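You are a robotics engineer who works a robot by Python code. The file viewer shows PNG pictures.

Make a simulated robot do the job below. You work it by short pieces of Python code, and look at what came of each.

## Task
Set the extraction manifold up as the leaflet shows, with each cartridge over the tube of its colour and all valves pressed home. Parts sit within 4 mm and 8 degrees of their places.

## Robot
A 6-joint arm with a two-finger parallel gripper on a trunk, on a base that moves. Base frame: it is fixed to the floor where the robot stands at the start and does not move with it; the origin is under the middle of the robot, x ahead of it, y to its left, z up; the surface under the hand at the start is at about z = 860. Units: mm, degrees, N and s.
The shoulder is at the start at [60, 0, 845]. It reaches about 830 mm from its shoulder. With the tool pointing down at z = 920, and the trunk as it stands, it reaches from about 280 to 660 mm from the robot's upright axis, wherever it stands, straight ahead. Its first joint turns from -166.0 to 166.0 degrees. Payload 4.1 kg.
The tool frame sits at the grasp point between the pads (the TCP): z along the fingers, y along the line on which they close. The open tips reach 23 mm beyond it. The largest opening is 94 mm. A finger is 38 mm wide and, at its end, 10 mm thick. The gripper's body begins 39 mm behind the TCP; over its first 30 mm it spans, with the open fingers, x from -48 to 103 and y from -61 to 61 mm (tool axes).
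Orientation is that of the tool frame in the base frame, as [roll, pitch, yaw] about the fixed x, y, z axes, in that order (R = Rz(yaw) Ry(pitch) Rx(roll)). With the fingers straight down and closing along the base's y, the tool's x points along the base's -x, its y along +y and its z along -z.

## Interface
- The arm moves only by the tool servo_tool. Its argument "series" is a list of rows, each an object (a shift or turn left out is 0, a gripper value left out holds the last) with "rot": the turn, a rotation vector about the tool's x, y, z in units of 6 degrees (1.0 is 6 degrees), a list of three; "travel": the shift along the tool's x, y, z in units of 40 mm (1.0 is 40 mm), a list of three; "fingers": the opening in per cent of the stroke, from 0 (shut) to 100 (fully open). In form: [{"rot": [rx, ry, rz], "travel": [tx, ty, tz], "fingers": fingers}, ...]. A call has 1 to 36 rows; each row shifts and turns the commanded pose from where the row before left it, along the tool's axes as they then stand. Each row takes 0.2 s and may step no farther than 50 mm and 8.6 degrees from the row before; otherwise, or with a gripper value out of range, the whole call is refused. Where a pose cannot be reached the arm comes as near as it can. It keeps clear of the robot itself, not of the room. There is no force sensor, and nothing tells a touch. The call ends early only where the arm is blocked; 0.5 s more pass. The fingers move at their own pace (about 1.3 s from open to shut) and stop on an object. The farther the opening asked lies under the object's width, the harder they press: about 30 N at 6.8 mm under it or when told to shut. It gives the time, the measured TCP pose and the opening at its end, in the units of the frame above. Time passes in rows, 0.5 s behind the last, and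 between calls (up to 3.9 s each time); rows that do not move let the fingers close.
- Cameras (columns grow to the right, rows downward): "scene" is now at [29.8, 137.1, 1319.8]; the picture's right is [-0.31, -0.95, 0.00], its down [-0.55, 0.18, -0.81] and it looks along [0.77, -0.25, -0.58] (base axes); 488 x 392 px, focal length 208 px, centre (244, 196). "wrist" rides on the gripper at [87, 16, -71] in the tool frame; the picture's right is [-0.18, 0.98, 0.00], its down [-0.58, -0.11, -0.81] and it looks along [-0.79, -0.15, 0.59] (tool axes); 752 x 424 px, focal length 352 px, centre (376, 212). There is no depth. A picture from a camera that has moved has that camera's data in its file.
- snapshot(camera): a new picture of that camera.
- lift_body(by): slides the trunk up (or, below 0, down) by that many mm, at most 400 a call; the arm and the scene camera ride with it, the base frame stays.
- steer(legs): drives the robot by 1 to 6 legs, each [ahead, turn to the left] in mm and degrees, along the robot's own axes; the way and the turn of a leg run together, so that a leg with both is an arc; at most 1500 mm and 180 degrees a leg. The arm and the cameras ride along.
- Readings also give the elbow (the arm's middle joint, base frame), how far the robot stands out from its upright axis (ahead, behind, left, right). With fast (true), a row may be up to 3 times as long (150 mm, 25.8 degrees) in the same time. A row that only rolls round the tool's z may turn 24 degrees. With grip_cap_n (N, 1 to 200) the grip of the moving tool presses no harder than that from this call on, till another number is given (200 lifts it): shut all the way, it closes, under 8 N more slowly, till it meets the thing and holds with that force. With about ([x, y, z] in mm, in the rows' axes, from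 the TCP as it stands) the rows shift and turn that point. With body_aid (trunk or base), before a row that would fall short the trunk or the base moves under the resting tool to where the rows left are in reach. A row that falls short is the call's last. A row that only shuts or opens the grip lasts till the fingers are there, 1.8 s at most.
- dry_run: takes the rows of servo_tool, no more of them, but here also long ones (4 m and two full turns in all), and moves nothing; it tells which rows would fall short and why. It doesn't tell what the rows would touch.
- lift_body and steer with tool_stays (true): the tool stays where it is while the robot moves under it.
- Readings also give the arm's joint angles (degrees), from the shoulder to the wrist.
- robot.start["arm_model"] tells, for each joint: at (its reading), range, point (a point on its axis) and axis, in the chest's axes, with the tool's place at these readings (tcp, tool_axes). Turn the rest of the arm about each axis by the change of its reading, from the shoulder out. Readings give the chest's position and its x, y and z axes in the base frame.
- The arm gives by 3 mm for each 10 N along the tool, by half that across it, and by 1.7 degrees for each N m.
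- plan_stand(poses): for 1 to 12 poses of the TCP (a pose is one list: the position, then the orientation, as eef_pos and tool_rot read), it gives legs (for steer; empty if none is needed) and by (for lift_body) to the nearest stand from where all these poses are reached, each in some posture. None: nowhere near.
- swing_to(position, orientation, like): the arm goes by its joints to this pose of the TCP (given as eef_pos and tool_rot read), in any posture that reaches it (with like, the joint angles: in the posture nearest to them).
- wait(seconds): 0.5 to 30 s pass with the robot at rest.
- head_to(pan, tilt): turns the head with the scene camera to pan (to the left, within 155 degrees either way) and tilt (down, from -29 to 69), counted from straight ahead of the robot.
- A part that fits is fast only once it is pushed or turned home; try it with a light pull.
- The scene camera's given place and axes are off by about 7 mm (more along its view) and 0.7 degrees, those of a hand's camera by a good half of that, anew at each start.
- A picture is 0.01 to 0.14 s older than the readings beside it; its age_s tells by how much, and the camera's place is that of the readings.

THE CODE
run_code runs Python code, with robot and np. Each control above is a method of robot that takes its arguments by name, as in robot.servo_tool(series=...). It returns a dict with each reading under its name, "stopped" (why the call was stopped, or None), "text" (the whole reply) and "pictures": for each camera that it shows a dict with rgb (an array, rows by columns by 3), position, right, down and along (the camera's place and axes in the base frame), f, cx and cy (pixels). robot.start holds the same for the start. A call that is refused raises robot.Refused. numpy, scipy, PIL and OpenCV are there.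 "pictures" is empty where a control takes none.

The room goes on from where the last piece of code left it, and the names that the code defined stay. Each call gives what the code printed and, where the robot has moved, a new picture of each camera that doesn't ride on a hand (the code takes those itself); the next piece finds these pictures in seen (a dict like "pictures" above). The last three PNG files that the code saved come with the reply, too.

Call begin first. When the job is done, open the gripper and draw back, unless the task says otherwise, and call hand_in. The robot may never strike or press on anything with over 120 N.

Request:
begin()

```text
The code runs in /workdir/runs/start0.
t: 0.0
eef_pos: [319.7, -304.6, 1139.5]
tool_rot: [-179.9, 0.2, 180.0]
grip_width: 94.2
joint angles: [49.5, 13.9, 0.0, 50.7, 0.0, 115.2, -49.5]
elbow: [130.8, -83.5, 1140.4]
trunk travel left (down, up): [-275.0, 315.0]
robot x, y, heading: [-1.7, 0.6, 0.1]
stands out: [372.0, 255.0, 271.0, 365.0]
chest position: [-0.0, -0.0, 844.9]
chest axes: [[1.0, 0.0, 0.0], [0.0, 1.0, 0.0], [0.0, 0.0, 1.0]]
head pan, tilt: [-18.0, 35.4]
at 0 s; pictures: scene
```

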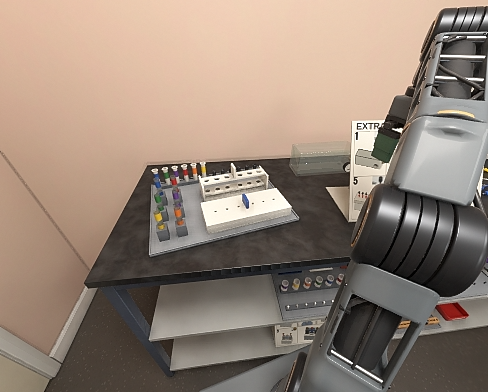

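```python
import numpy as np, cv2, json
from PIL import Image
print({k:v for k,v in robot.start.items() if k not in('pictures','text')})
r=robot.snapshot(camera='wrist')
print(r.keys())
p=r['pictures']['wrist']; print({k:v for k,v in p.items() if k!='rgb'})
Image.fromarray(p['rgb']).save('w.png')
s=robot.start['pictures']['scene']
Image.fromarray(s['rgb']).resize((1464,1176),Image.LANCZOS).save('s.png')
```

```text
{'stopped': None, 't': 0.0, 'eef_pos': [319.7, -304.6, 1139.5], 'tool_rot': [-179.9, 0.2, 180.0], 'grip_width': 94.2, 'joint angles': [49.5, 13.9, 0.0, 50.7, 0.0, 115.2, -49.5], 'elbow': [130.8, -83.5, 1140.4], 'trunk travel left (down, up)': [-275.0, 315.0], 'robot x, y, heading': [-1.7, 0.6, 0.1], 'stands out': [372.0, 255.0, 271.0, 365.0], 'chest position': [-0.0, -0.0, 844.9], 'chest axes': [[1.0, 0.0, 0.0], [0.0, 1.0, 0.0], [0.0, 0.0, 1.0]], 'head pan, tilt': [-18.0, 35.4], 'arm_model': {'at': [49.47, 13.88, 0.0, 50.71, 0.0, 115.16, -49.47], 'range': [[-164.0, 164.0], [-84.0, 118.0], [0.0, 0.0], [2.0, 147.0], [-164.0, 164.0], [-115.0, 115.0], [-172.0, 172.0]], 'point': [[60.0, 0.0, -160.8], [60.0, 0.0, 0.1], [74.6, -17.1, 91.0], [131.6, -83.6, 294.4], [184.7, -145.8, 373.4], [319.2, -303.1, 471.7], [319.4, -303.3, 401.7]], 'axis': [[0.0, 0.0, -1.0], [0.76, 0.6499, 0.0], [0.0, 0.0, 0.0], [0.76, 0.6499, 0.0], [0.5871, -0.6865, 0.429], [0.76, 0.6499, -0.0001], [0.0027, -0.0033, -1.0]], 'slides': [False, False, False, False, False, False, False], 'tcp': [319.7, -303.7, 294.7], 'tool_axes': [[-1.0, 0.0, -0.0027], [0.0, 1.0, -0.0033], [0.0027, -0.0033, -1.0]]}}
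dict_keys(['stopped', 'text', 'taken', 'pictures'])
{'position': array([ 232.1, -286.6, 1211.7]), 'right': array([ 0.1851,  0.9827, -0.0026]), 'down': array([ 0.5784, -0.1068,  0.8087]), 'along': array([ 0.7945, -0.1512, -0.5881]), 'f': 352.3, 'cx': 376.0, 'cy': 212.0, 'age_s': 0.018}
at 0 s; pictures: w.png, s.png
```

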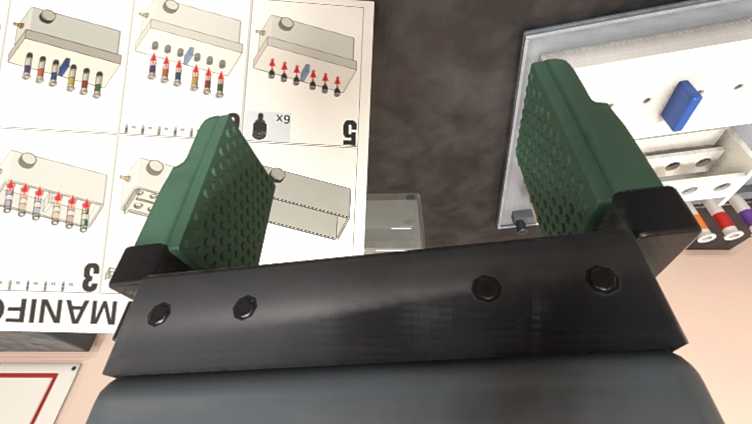

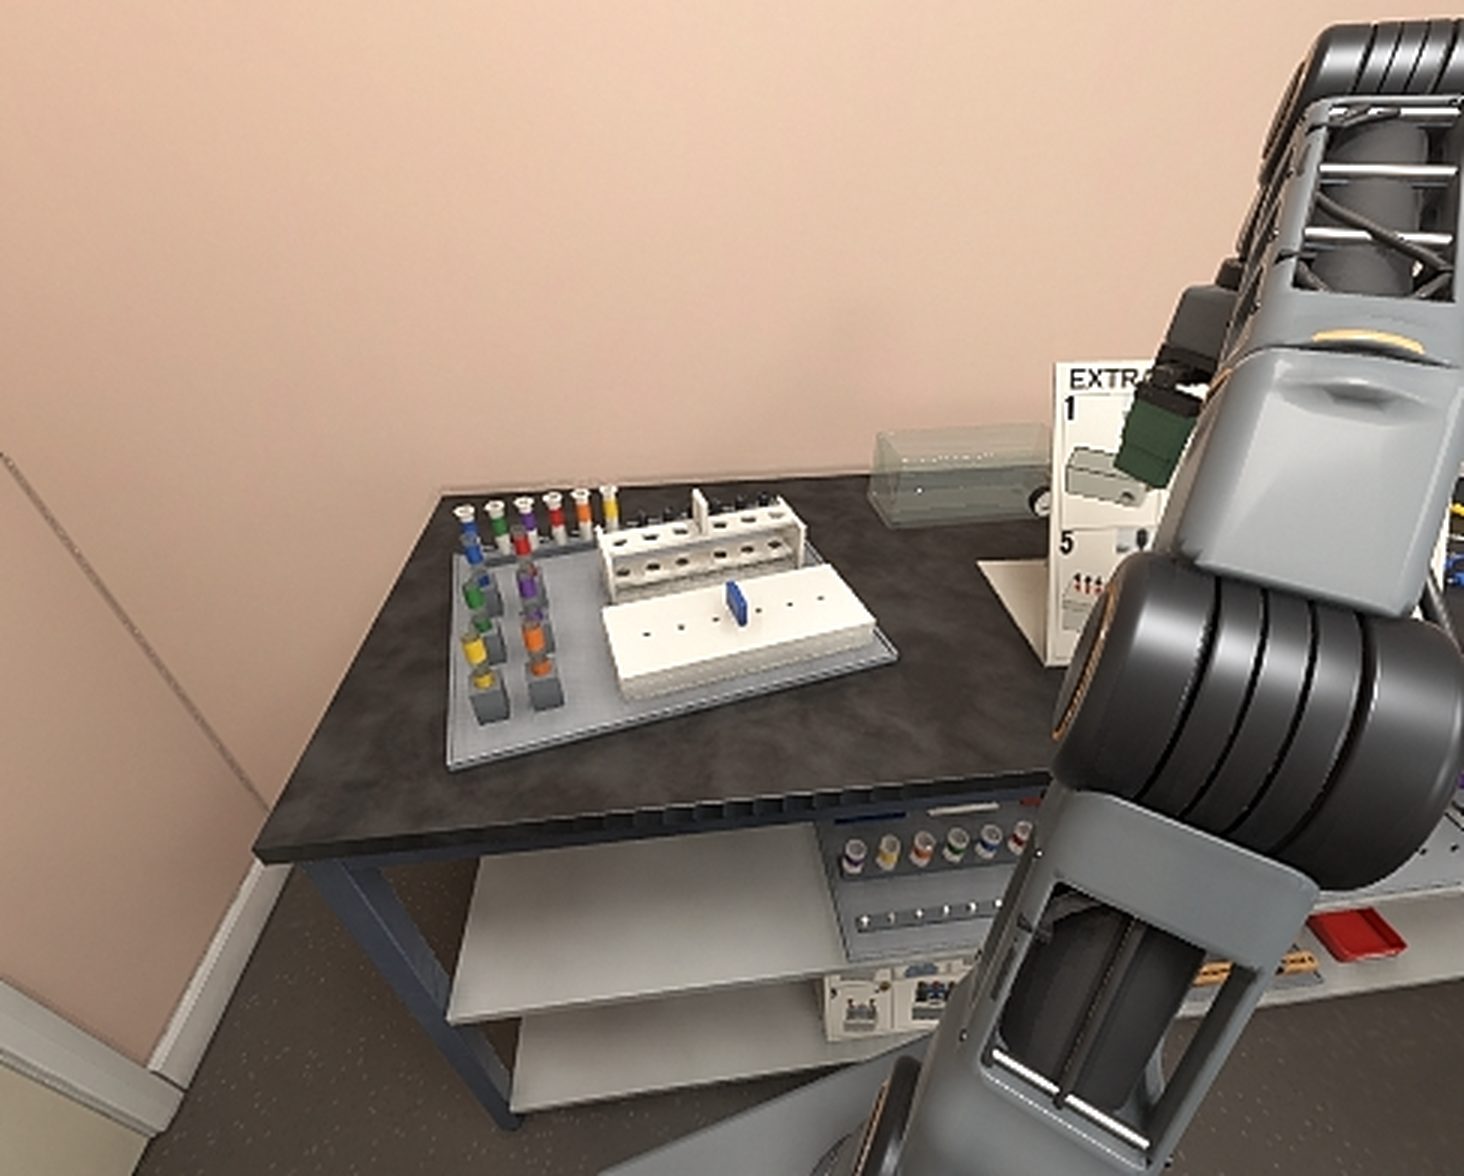

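```python
from scipy.spatial.transform import Rotation as Rot
import time
ST={'r':robot.start}
def upd(r):
    if 'eef_pos' in r: ST['r']=r
    return r
def cur():
    r=ST['r']; return np.array(r['eef_pos'],float), Rot.from_euler('xyz',r['tool_rot'],degrees=True).as_matrix()
def eul(R): return Rot.from_matrix(R).as_euler('xyz',degrees=True)
def brief(r=None):
    r=r or ST['r']
    print('t',r['t'],'pos',r['eef_pos'],'rot',r['tool_rot'],'grip',r['grip_width'],'J',r['joint angles'],'stop',r['stopped'],'trunk',r['trunk travel left (down, up)'])
def ray(p,u,v):
    d=p['along']+p['right']*(u-p['cx'])/p['f']+p['down']*(v-p['cy'])/p['f']
    return d/np.linalg.norm(d)
def onz(p,u,v,z):
    d=ray(p,u,v); return p['position']+d*(z-p['position'][2])/d[2]
def proj(p,X):
    X=np.asarray(X,float); d=X-p['position']
    a=d@p['along']
    return np.stack([p['cx']+p['f']*(d@p['right'])/a, p['cy']+p['f']*(d@p['down'])/a],-1)
def tri(obs):
    A=np.zeros((3,3));b=np.zeros(3)
    for p,u,v in obs:
        d=ray(p,u,v);M=np.eye(3)-np.outer(d,d);A+=M;b+=M@p['position']
    X=np.linalg.solve(A,b)
    return X,[np.round(proj(p,X)-[u,v],1).tolist() for p,u,v in obs]
PICS={}
def snap(name,cam='wrist',scale=2,flip=False):
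    r=robot.snapshot(camera=cam); p=r['pictures'][cam]; 
    p['tcp']=cur(); p['grip']=ST['r']['grip_width']
    PICS[name]=p
    im=Image.fromarray(p['rgb'])
    if flip: im=im.rotate(180)
    im.resize((im.width*scale,im.height*scale),Image.LANCZOS).save(name+'.png')
    return p
def crop(p,box,scale=4,name='c',flip=False,grid=True):
    from PIL import ImageDraw
    if isinstance(p,str): p=PICS[p]
    x0,y0,x1,y1=box
    im=Image.fromarray(p['rgb']).crop(box).resize(((x1-x0)*scale,(y1-y0)*scale),Image.BICUBIC)
    if flip: im=im.rotate(180)
    elif grid:
        d=ImageDraw.Draw(im); st=10 if scale>=5 else 20
        for x in range((x0//st+1)*st,x1,st):
            X=(x-x0+0.5)*scale; d.line([(X,0),(X,8)],fill=(255,0,0)); d.text((X+2,8),str(x),fill=(255,0,0))
        for y in range((y0//st+1)*st,y1,st):
            Y=(y-y0+0.5)*scale; d.line([(0,Y),(8,Y)],fill=(255,0,0)); d.text((10,Y-4),str(y),fill=(255,0,0))
    im.save(name+'.png')
r=upd(robot.head_to(pan=-55,tilt=30)); print(r['text'])
snap('s1','scene',3)
p=robot.start['pictures']['scene']
for uv in [(149,256),(299,220),(151,186),(84,285),(147,164),(293,175),(348.5,221.5),(325,187)]:
    print(uv,onz(p,*uv,860).round())
```

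```text
t: 1.4
eef_pos: [319.7, -304.6, 1139.5]
tool_rot: [-179.9, 0.2, 180.0]
grip_width: 94.2
joint angles: [49.5, 13.9, 0.0, 50.7, 0.0, 115.2, -49.5]
elbow: [130.8, -83.5, 1140.4]
trunk travel left (down, up): [-275.0, 315.0]
robot x, y, heading: [-1.7, 0.6, 0.1]
stands out: [372.0, 255.0, 268.0, 365.0]
chest position: [-0.0, -0.0, 844.9]
chest axes: [[1.0, 0.0, 0.0], [0.0, 1.0, 0.0], [0.0, 0.0, 1.0]]
head pan, tilt: [-54.9, 30.0]
(149, 256) [457. 269. 860.]
(299, 220) [ 459. -193.  860.]
(151, 186) [830. 277. 860.]
(84, 285) [415. 413. 860.]
(147, 164) [1047.  303.  860.]
(293, 175) [ 730. -320.  860.]
(348.5, 221.5) [ 403. -342.  860.]
(325, 187) [ 603. -396.  860.]
at 1 s; pictures: scene, s1.png
```

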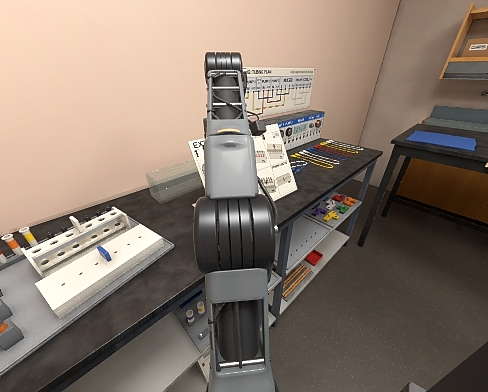

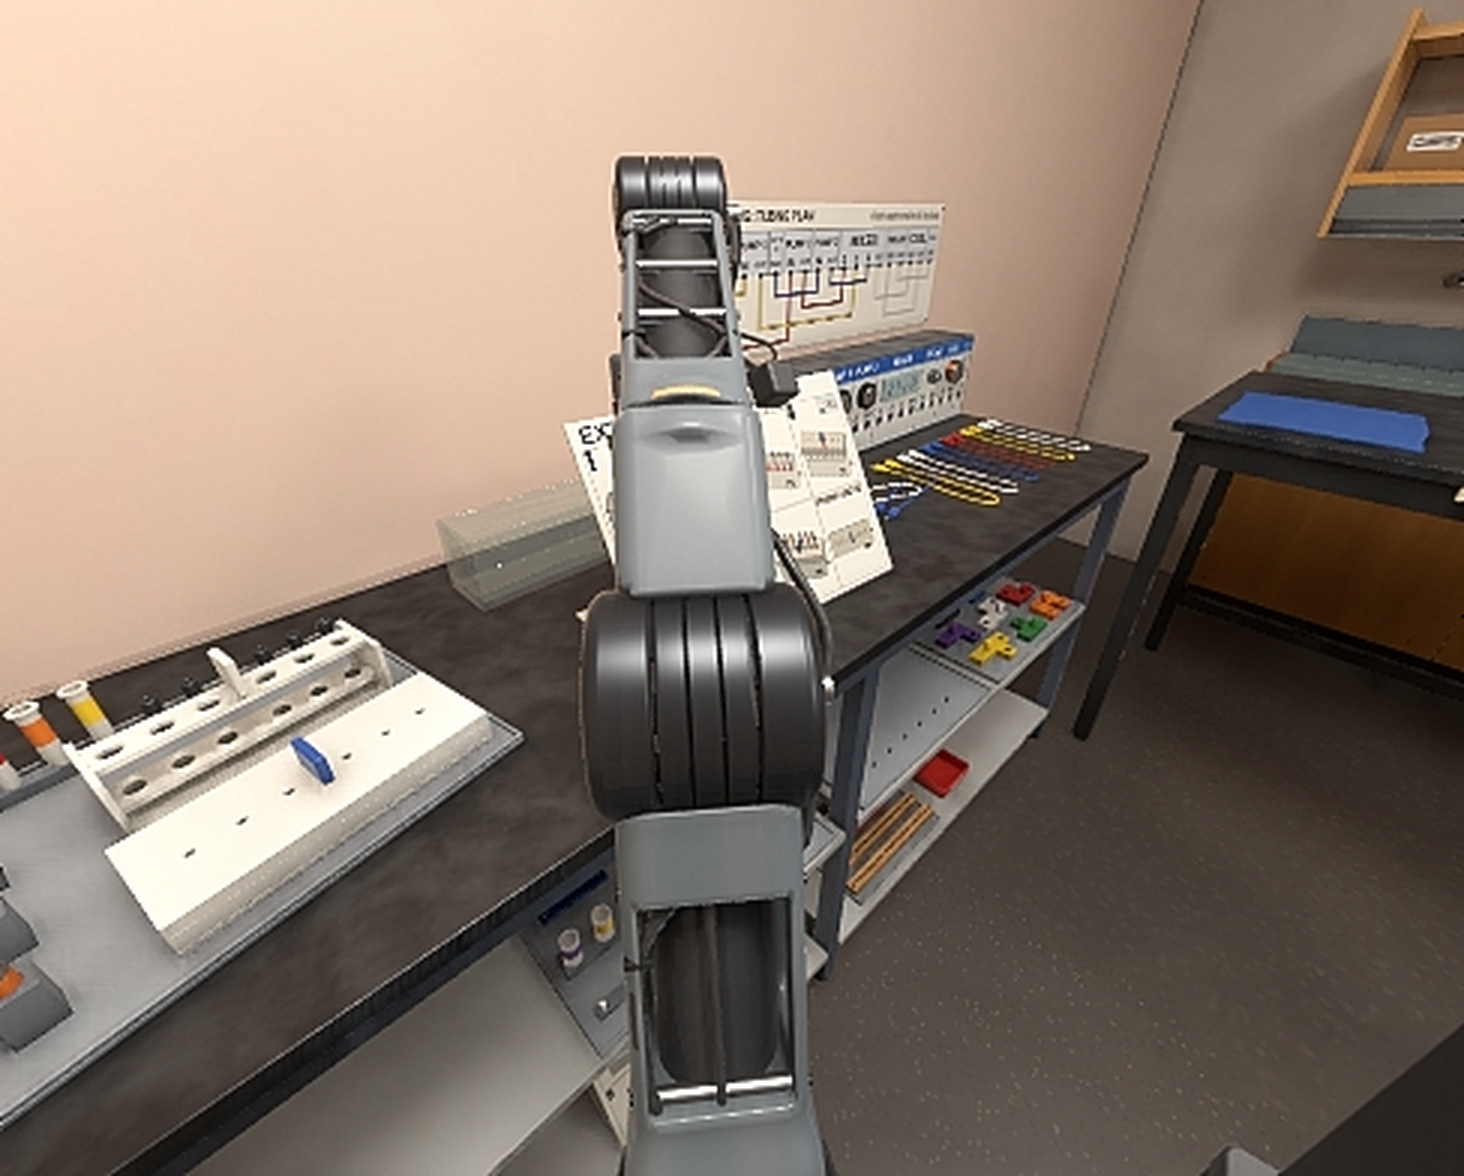

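```python
def Rd(yaw=0,tilt=0,roll=0):
    # tool down, wrist camera looking toward heading yaw; tilt>0 swings the fingers forward (away from camera side)
    R0=np.diag([-1.,1,-1])
    return Rot.from_euler('z',yaw,degrees=True).as_matrix()@Rot.from_euler('y',-tilt,degrees=True).as_matrix()@Rot.from_euler('x',roll,degrees=True).as_matrix()@R0
def rows_to(p0,R0,p1,R1,step=35,astep=7,fingers=None):
    rv=Rot.from_matrix(R0.T@R1).as_rotvec(degrees=True)
    n=int(max(1,np.ceil(np.linalg.norm(p1-p0)/step),np.ceil(np.linalg.norm(rv)/astep)))
    rows=[];R=R0.copy();dR=Rot.from_rotvec(rv/n,degrees=True).as_matrix()
    for i in range(n):
        row={'rot':(rv/n/6).tolist(),'travel':(R.T@(p1-p0)/n/40).tolist()}
        if fingers is not None: row['fingers']=fingers
        rows.append(row);R=R@dR
    return rows
def servo(rows,**kw):
    r=None
    for i in range(0,len(rows),36):
        r=upd(robot.servo_tool(series=rows[i:i+36],**kw))
        if r['stopped']: print('STOPPED',r['stopped'],r['text']); break
    return r
def move(p1=None,R1=None,step=35,astep=7,fingers=None,v=True,**kw):
    p0,R0=cur()
    p1=p0 if p1 is None else np.array(p1,float); R1=R0 if R1 is None else R1
    r=servo(rows_to(p0,R0,p1,R1,step,astep,fingers),**kw)
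    p,R=cur()
    if v: print('move err',(p-p1).round(1),Rot.from_matrix(R@R1.T).as_rotvec(degrees=True).round(1),end=' | '); brief()
    return r
def dry(p1,R1):
    p0,R0=cur()
    r=robot.dry_run(series=rows_to(p0,R0,np.array(p1,float),R1,step=150,astep=25)); print(r['text']); return r
print(eul(Rd()), Rd(0,20)[:,2])
dry([250,-520,1150],Rd(0,0))
```

```text
[180.   0. 180.] [ 0.34202014  0.         -0.93969262]
would fall short: row 1, 2 (row 1: joint 5 at its end (1 is at the shoulder); short by 103.0 mm and 0.0 degrees; the last pose is in reach with the trunk moved by 250.0 mm; with body_aid the robot looks for a place from which the rows are in reach)
at 1 s; pictures: scene
```

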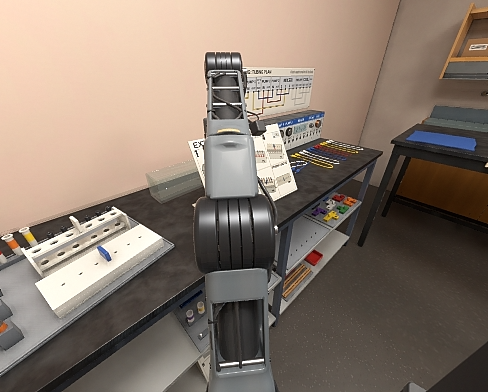

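```python
AM=robot.start['arm_model']
IDX=[0,1,3,4,5,6]
def fk(q):
    T=np.eye(4)
    for i in IDX:
        a=np.array(AM['axis'][i]);a=a/np.linalg.norm(a);pt=np.array(AM['point'][i])
        R=Rot.from_rotvec(a*np.radians(q[i]-AM['at'][i])).as_matrix()
        M=np.eye(4);M[:3,:3]=R;M[:3,3]=pt-R@pt
        T=T@M
    R0=np.array(AM['tool_axes']).T
    return T[:3,:3]@np.array(AM['tcp'])+T[:3,3], T[:3,:3]@R0
from scipy.optimize import least_squares
def ik(p,R,chest=None,q0=None):
    r=ST['r']
    c=np.array(r['chest position']) if chest is None else np.array(chest,float)
    C=np.array(r['chest axes']).T
    pl=C.T@(np.array(p)-c);Rl=C.T@R
    q=np.array(r['joint angles'] if q0 is None else q0,float)
    def f(x):
        q[IDX]=x;pp,RR=fk(q)
        return np.r_[pp-pl,5*Rot.from_matrix(RR@Rl.T).as_rotvec(degrees=True)]
    lo=np.array([AM['range'][i][0] for i in IDX]);hi=np.array([AM['range'][i][1] for i in IDX])
    s=least_squares(f,np.clip(q[IDX],lo+.1,hi-.1),bounds=(lo,hi))
    return s.x.round(1),round(np.linalg.norm(s.fun),1)
r=upd(robot.lift_body(by=250,tool_stays=True)); brief()
print(ik([250,-520,1150],Rd()))
dry([250,-520,1150],Rd(0,0))
```

```text
t 5.6 pos [320.0, -304.9, 1137.6] rot [-179.9, 0.1, 180.0] grip 94.2 J [49.5, 6.4, 0.0, 104.2, 0.0, 69.2, -49.5] stop None trunk [-525.0, 65.0]
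(array([ 69.9,  36.7,  58.9,   0. ,  84.4, -69.9]), np.float64(0.0))
every row is in reach
at 6 s; pictures: scene
```

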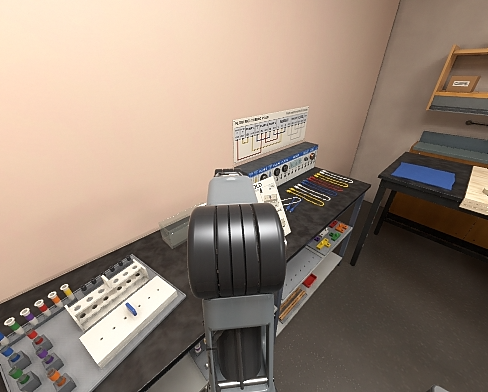

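```python
move([270,-520,1160],Rd(5,12))
p=snap('l1',flip=True)
```

```text
move err [0.9 2.2 2. ] [-0.3 -0.1  0.1] | t 7.5 pos [270.9, -517.8, 1162.0] rot [-179.7, 12.1, -174.8] grip 94.2 J [71.5, 35.3, 0.0, 59.6, 11.8, 82.2, -78.0] stop None trunk [-525.0, 65.0]
at 7 s; pictures: scene, l1.png
```

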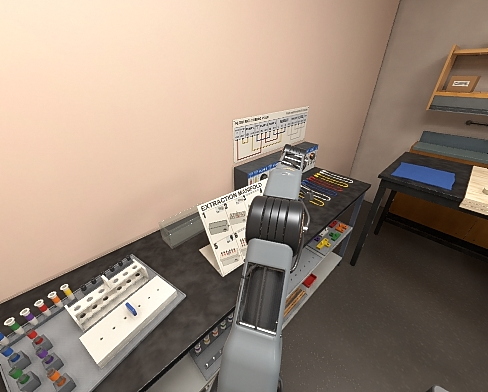

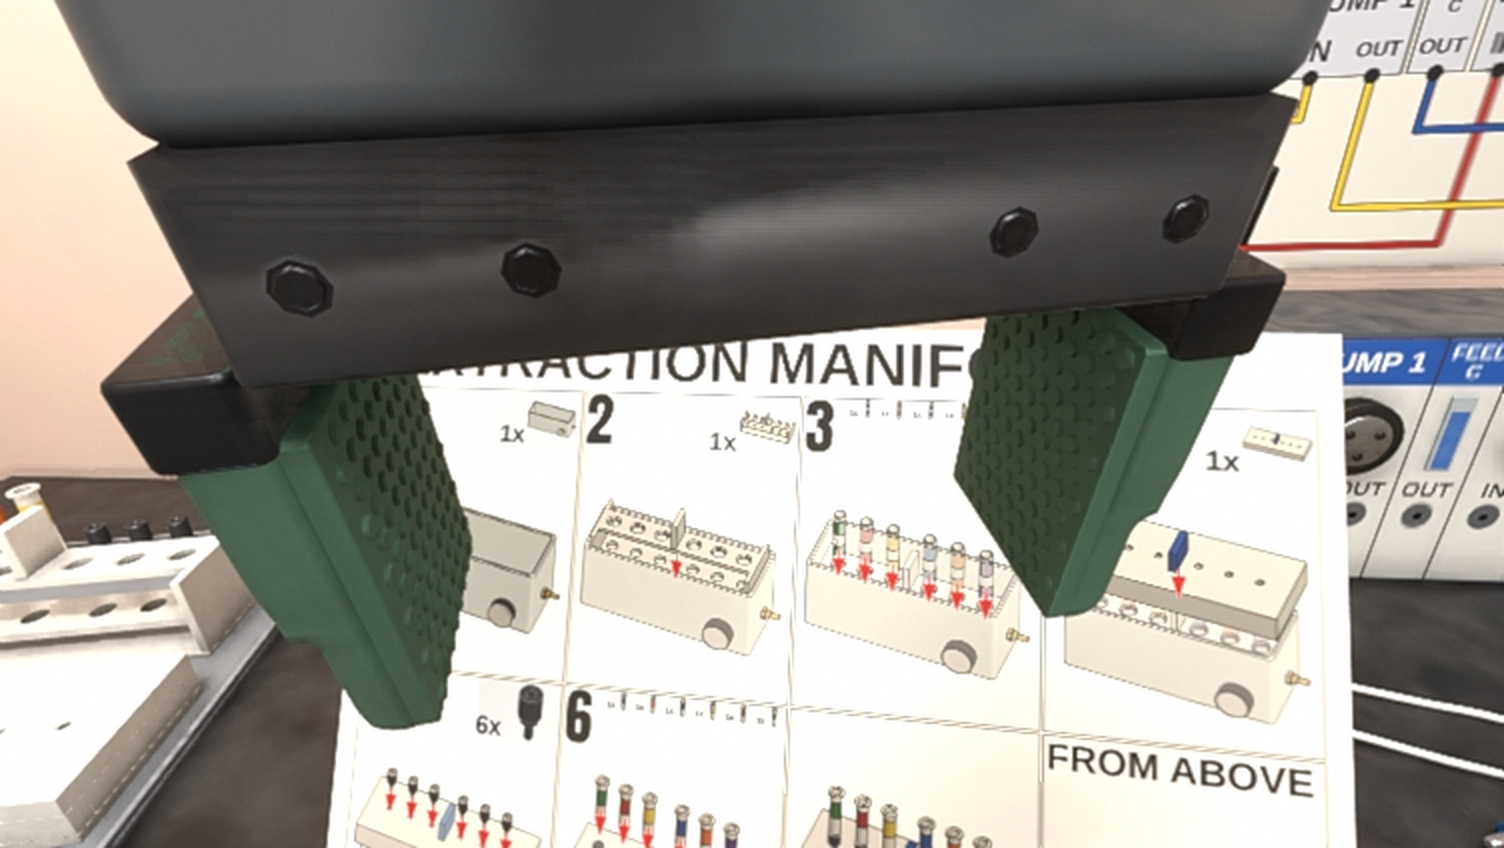

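```python
move([300,-540,1100],Rd(8,5))
p=snap('l2',flip=True)
```

```text
move err [-2.3  0.   0.2] [ 0.   0.  -0.3] | t 8.5 pos [297.7, -540.0, 1100.2] rot [180.0, 5.0, -172.3] grip 94.2 J [67.7, 45.4, 0.0, 52.8, 4.9, 80.7, -76.1] stop None trunk [-525.0, 65.0]
at 8 s; pictures: scene, l2.png
```

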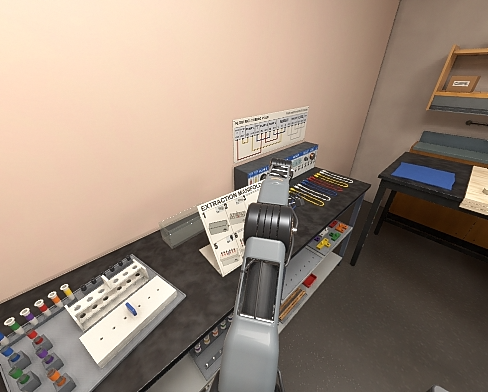

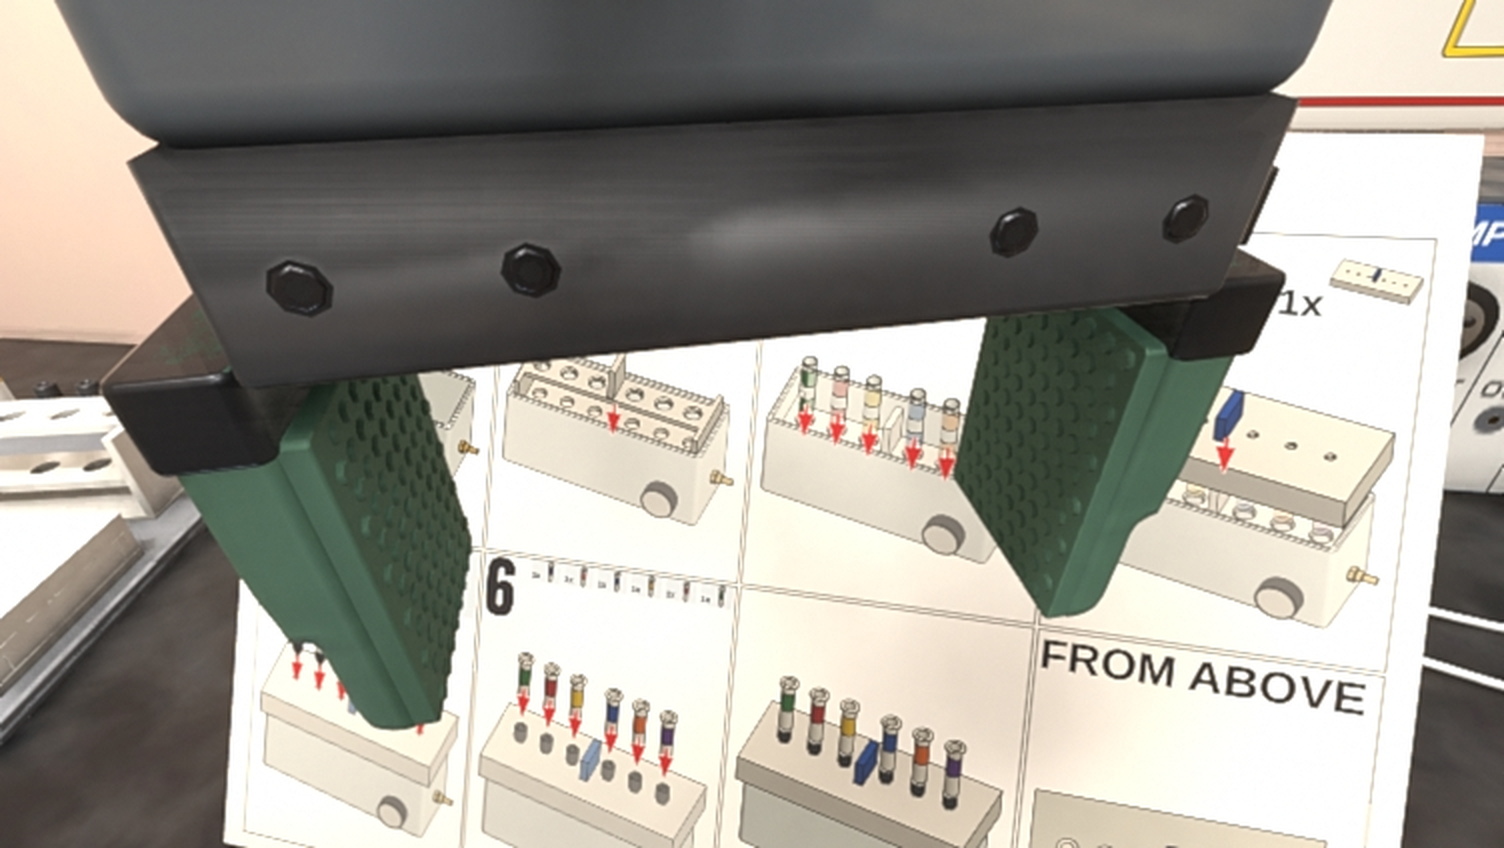

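```python
def unflip(u,v,s=2): return (751.5-u/s, 423.5-v/s)
print(tri([(PICS['l1'],*unflip(1342,334)),(PICS['l2'],*unflip(1484,133))]))
print(tri([(PICS['l1'],*unflip(1043,733)),(PICS['l2'],*unflip(1035,627))]))
move([300,-590,1030],Rd(8,5))
p=snap('l3',flip=True)
```

```text
(array([ 418.43081078, -766.28336739, 1122.98349296]), [[0.9, 0.2], [-1.2, -0.3]])
(array([ 364.71938588, -636.02315071,  980.7131685 ]), [[1.4, -0.7], [-1.7, 0.6]])
move err [ 0.7  0.5 -0.4] [0.2 0.2 0.2] | t 9.5 pos [300.7, -589.5, 1029.6] rot [179.8, 4.8, -171.8] grip 94.2 J [69.1, 63.5, 0.0, 31.9, 4.9, 83.8, -77.8] stop None trunk [-525.0, 65.0]
at 9 s; pictures: scene, l3.png
```

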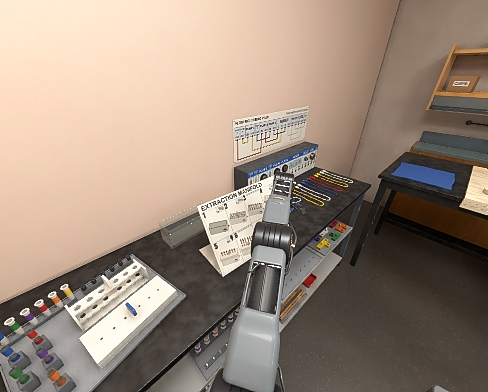

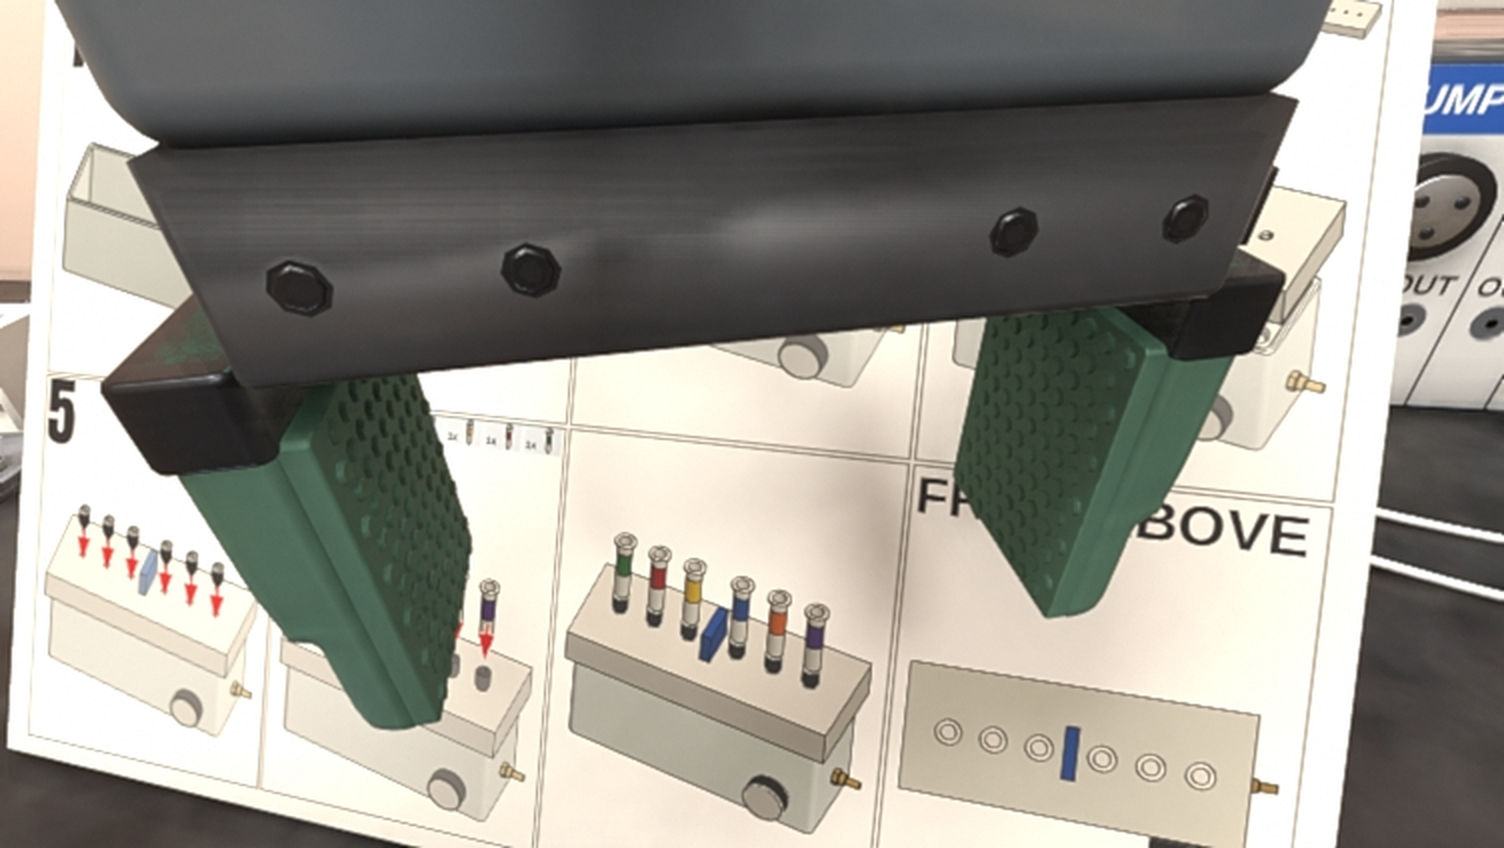

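```python
move([285,-520,1130],Rd(0,15))
p=snap('l4',flip=True)
move([320,-430,1130],Rd(-5,15))
p=snap('l5',flip=True)
```

```text
move err [ 1.6 -0.4 -2.8] [-0.  -0.2 -0.1] | t 10.8 pos [286.6, -520.4, 1127.2] rot [-180.0, 15.2, 179.9] grip 94.2 J [70.9, 36.1, 0.0, 64.4, 14.8, 74.9, -74.1] stop None trunk [-525.0, 65.0]
move err [0.2 2.  2.6] [-0.2 -0.1 -0.1] | t 11.8 pos [320.2, -428.0, 1132.6] rot [-179.8, 15.1, 175.0] grip 94.2 J [63.1, 20.5, 0.0, 87.6, 14.0, 64.3, -63.3] stop None trunk [-525.0, 65.0]
at 12 s; pictures: scene, l4.png, l5.png
```

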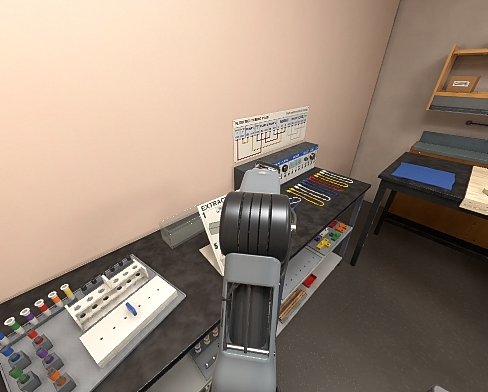

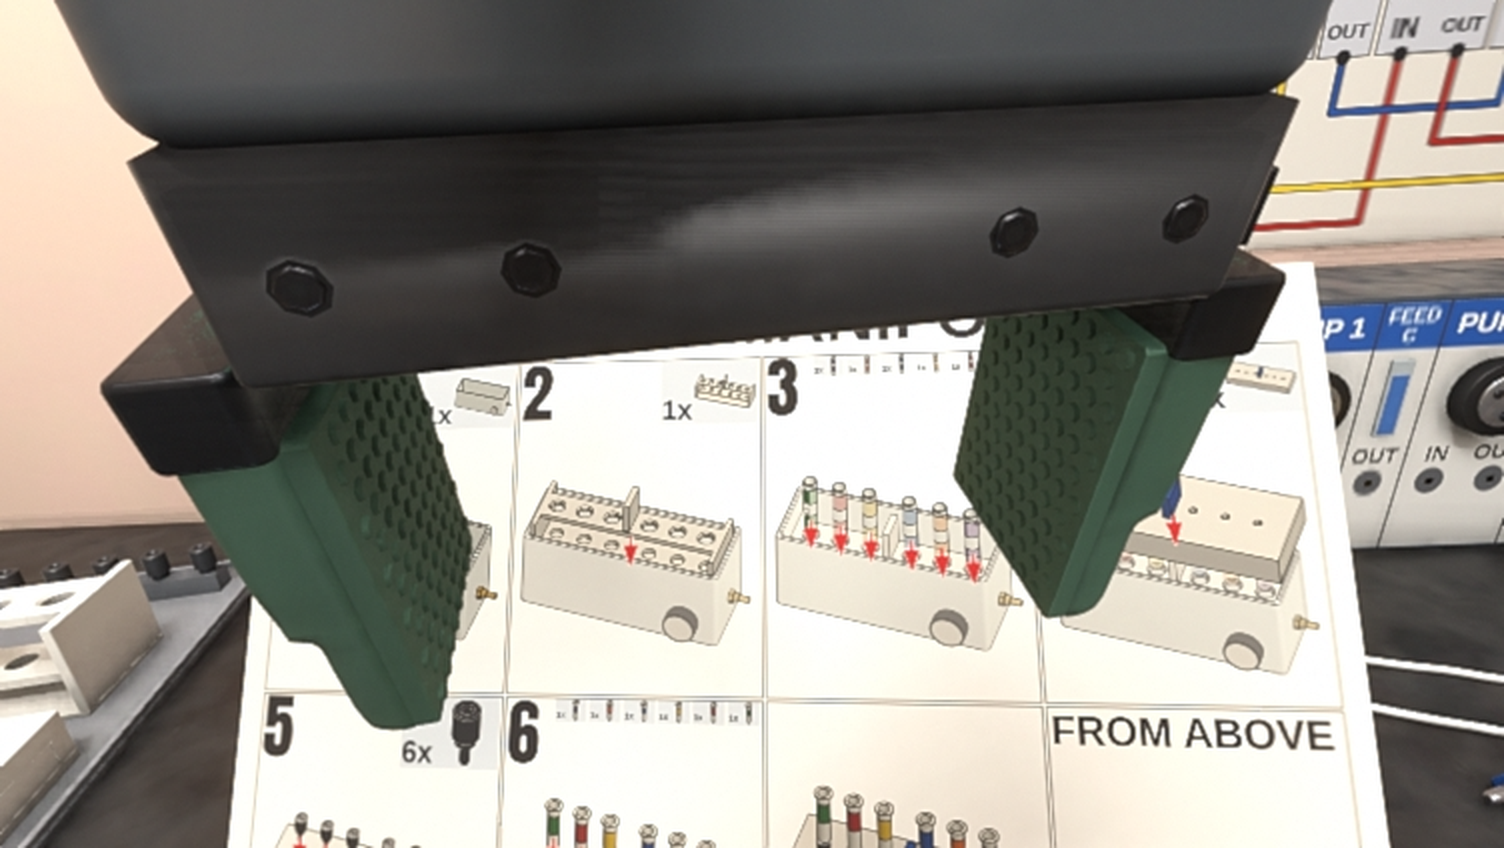

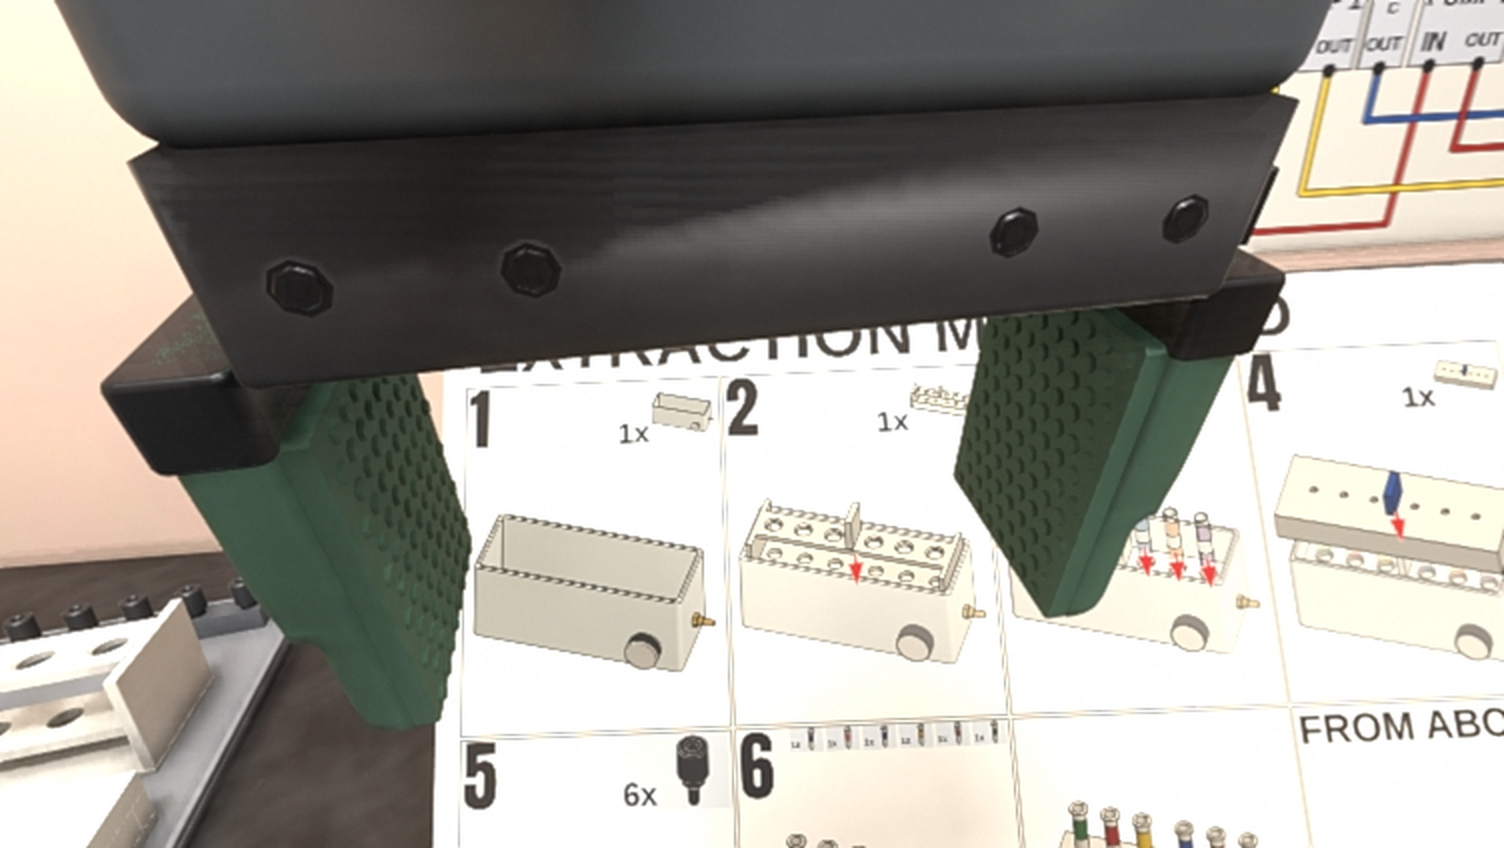

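```python
move([330,-300,1200],Rd(0,0))
move([400,-100,1200],Rd(0,0))
p=snap('a1',flip=True)
move([480,-200,1220],Rd(-30,0))
p=snap('a2',flip=True)
r=upd(robot.head_to(pan=-10,tilt=45))
snap('s2','scene',3)
```

```text
move err [-1.7 -3.8 -1. ] [ 0.3  0.2 -0.1] | t 13.2 pos [328.3, -303.8, 1199.0] rot [179.7, -0.2, 179.9] grip 94.2 J [48.5, 5.8, 0.0, 94.5, -0.1, 79.9, -48.4] stop None trunk [-525.0, 65.0]
move err [-1.5  2.6  2.3] [-0.   0.2  0.4] | t 15.1 pos [398.5, -97.4, 1202.3] rot [-180.0, -0.2, -179.6] grip 94.2 J [16.1, -3.7, 0.0, 104.8, -0.2, 79.1, -16.3] stop None trunk [-525.0, 65.0]
move err [ 1.6 -2.5 -0.4] [-0.2 -0.3 -0.4] | t 16.6 pos [481.6, -202.5, 1219.6] rot [180.0, 0.4, 149.6] grip 94.2 J [25.7, 17.5, 0.0, 75.9, 0.0, 86.3, 4.6] stop None trunk [-525.0, 65.0]
at 18 s; pictures: scene, a1.png, a2.png, s2.png
```

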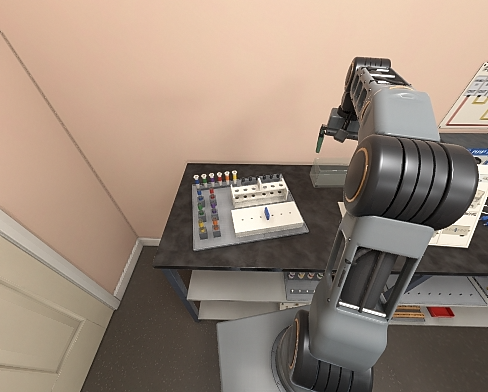

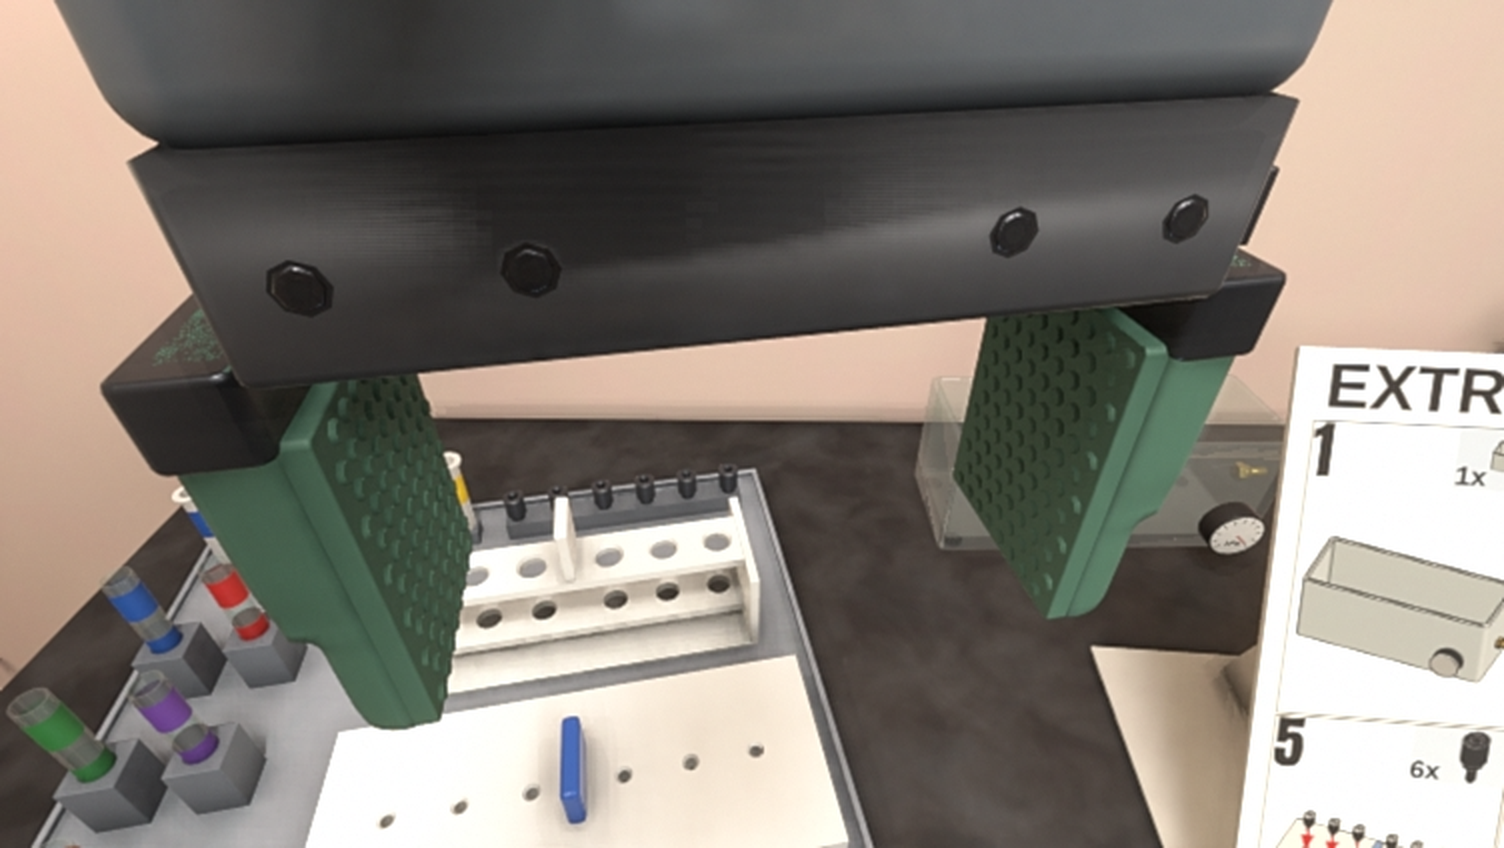

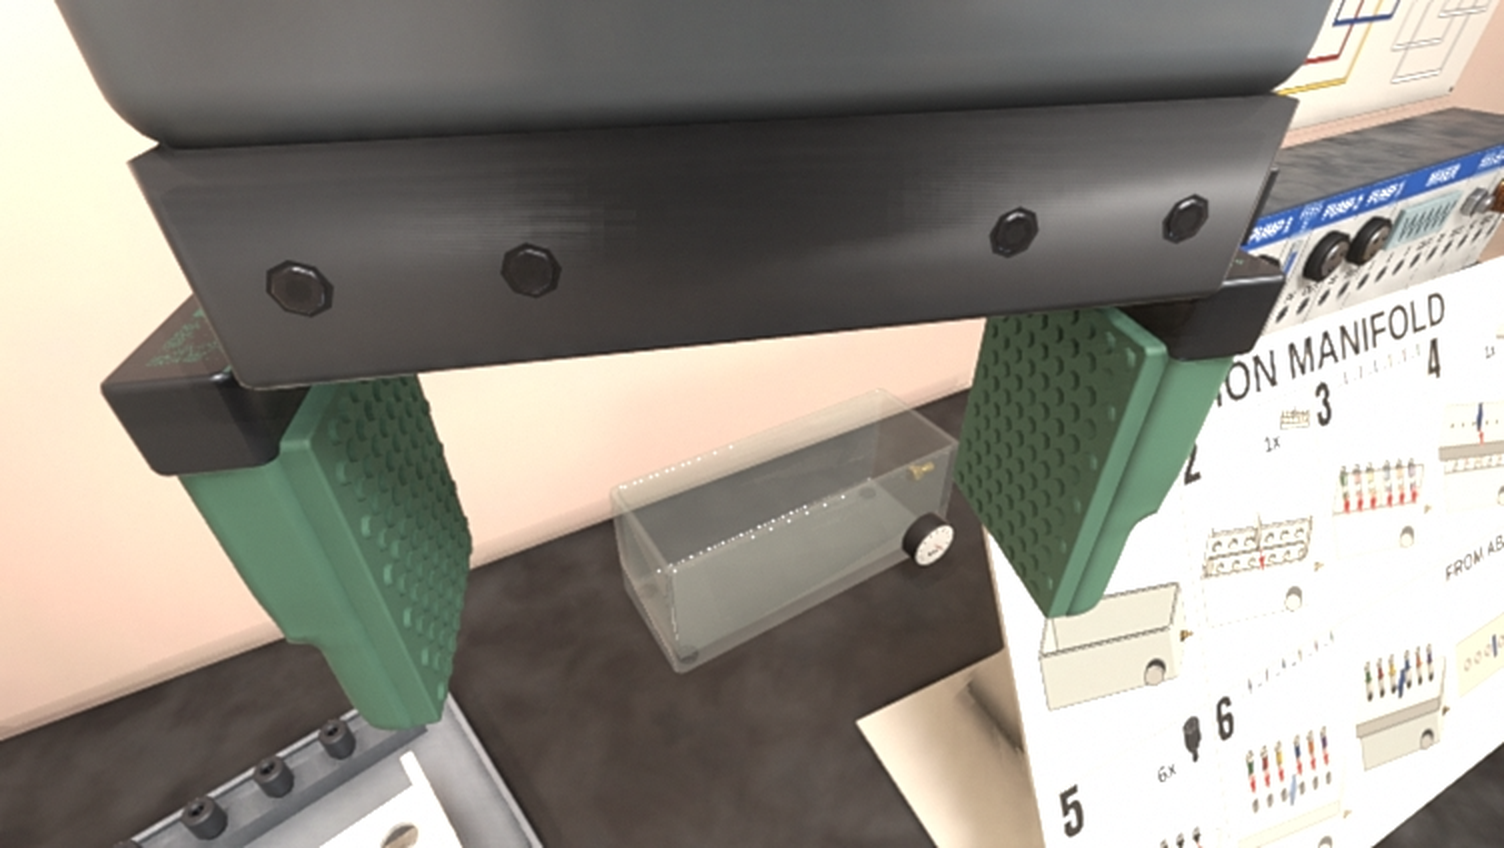

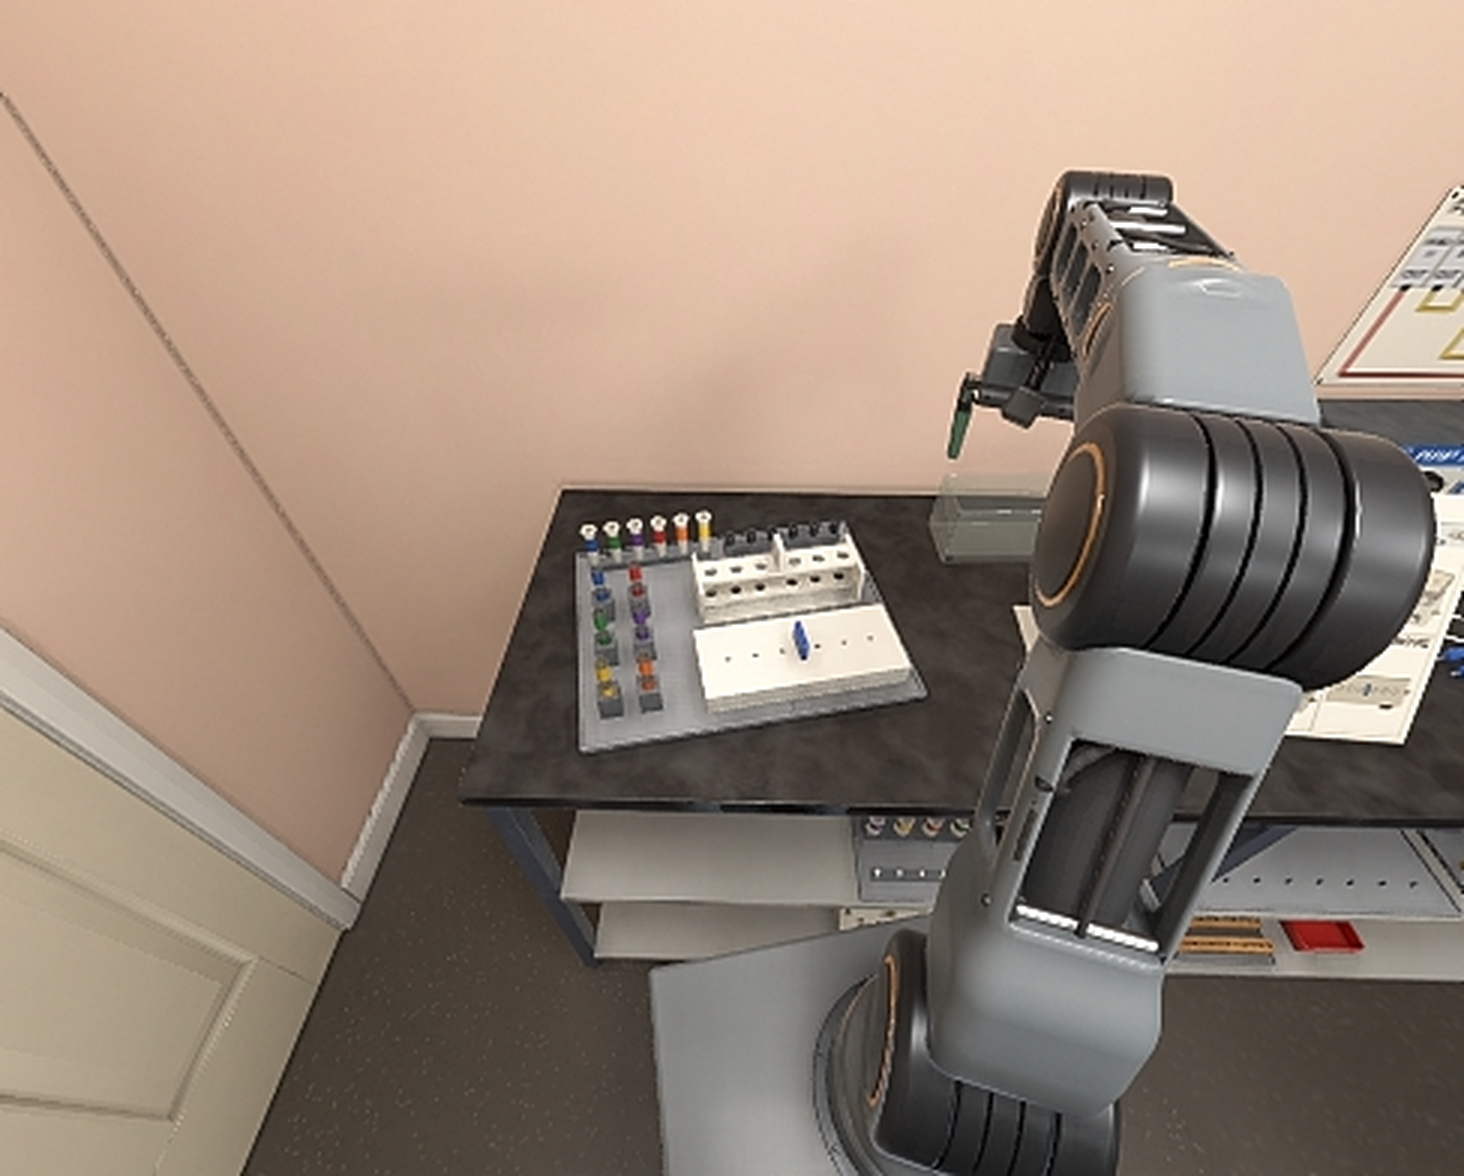

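```python
p=PICS['s2']
f=lambda u,v,z=860: onz(p,u/3-.5,v/3-.5,z).round()
print('edge',f(460,800),f(960,811),f(1460,822),'back',f(562,489),f(930,497))
print('tank',f(944,561),f(932,521))
print('tray',f(580,750),f(926,696),f(846,521),f(577,553))
print('leaflet base',f(1014,606),f(1403,743))
print('leg',f(590,965,0))
print(tri([(PICS['a1'],*unflip(1232,535)),(PICS['a2'],*unflip(931,543))]))
print(tri([(PICS['a1'],*unflip(941,549)),(PICS['a2'],*unflip(680,672))]))
print(tri([(PICS['a1'],*unflip(934,378)),(PICS['a2'],*unflip(611,490))]))
print(tri([(PICS['a1'],*unflip(1299,347)),(PICS['l5'],*unflip(1299,347))]))
print(ST['r']['text'])
for z in (1000,1100):
    r=robot.plan_stand(poses=[[760,-470,z,180,0,170]]); print(r['text'])
r=upd(robot.head_to(pan=0,tilt=69))
snap('s3','scene',3)
```

```text
edge [420. 408. 860.] [ 305. -166.  860.] [ 192. -724.  860.] back [1028.  300.  860.] [ 883. -370.  860.]
tank [ 714. -324.  860.] [ 816. -346.  860.]
tray [463. 269. 860.] [ 464. -190.  860.] [ 843. -196.  860.] [840. 272. 860.]
leaflet base [ 598. -387.  860.] [ 291. -755.  860.]
leg [461. 395.   0.]
(array([ 619.14501377, -509.85567125,  888.4361072 ]), [[0.0, 0.0], [-0.1, 0.0]])
(array([ 676.55731936, -305.1954098 ,  851.55621949]), [[0.6, 0.2], [-0.7, 0.1]])
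(array([ 763.49588842, -316.46326311,  960.01640908]), [[0.5, 0.2], [-0.6, 0.0]])
(array([ 227.6658865 , -190.27766942, 1238.14760403]), [[1753.6, 764.1], [-900.1, -195.2]])
t: 18.1
eef_pos: [481.7, -202.4, 1219.4]
tool_rot: [-180.0, 0.4, 149.8]
grip_width: 94.2
joint angles: [25.7, 17.4, 0.0, 76.1, 0.0, 86.1, 4.5]
elbow: [174.4, -55.0, 1381.9]
trunk travel left (down, up): [-525.0, 65.0]
robot x, y, heading: [-1.7, 0.6, 0.1]
stands out: [530.0, 255.0, 275.0, 268.0]
chest position: [-0.3, 1.0, 1095.4]
chest axes: [[1.0, 0.0, 0.0], [0.0, 1.0, 0.0], [0.0, 0.0, 1.0]]
head pan, tilt: [-10.1, 45.0]
legs: None
by: None
legs: None
by: None
at 19 s; pictures: scene, s3.png
```

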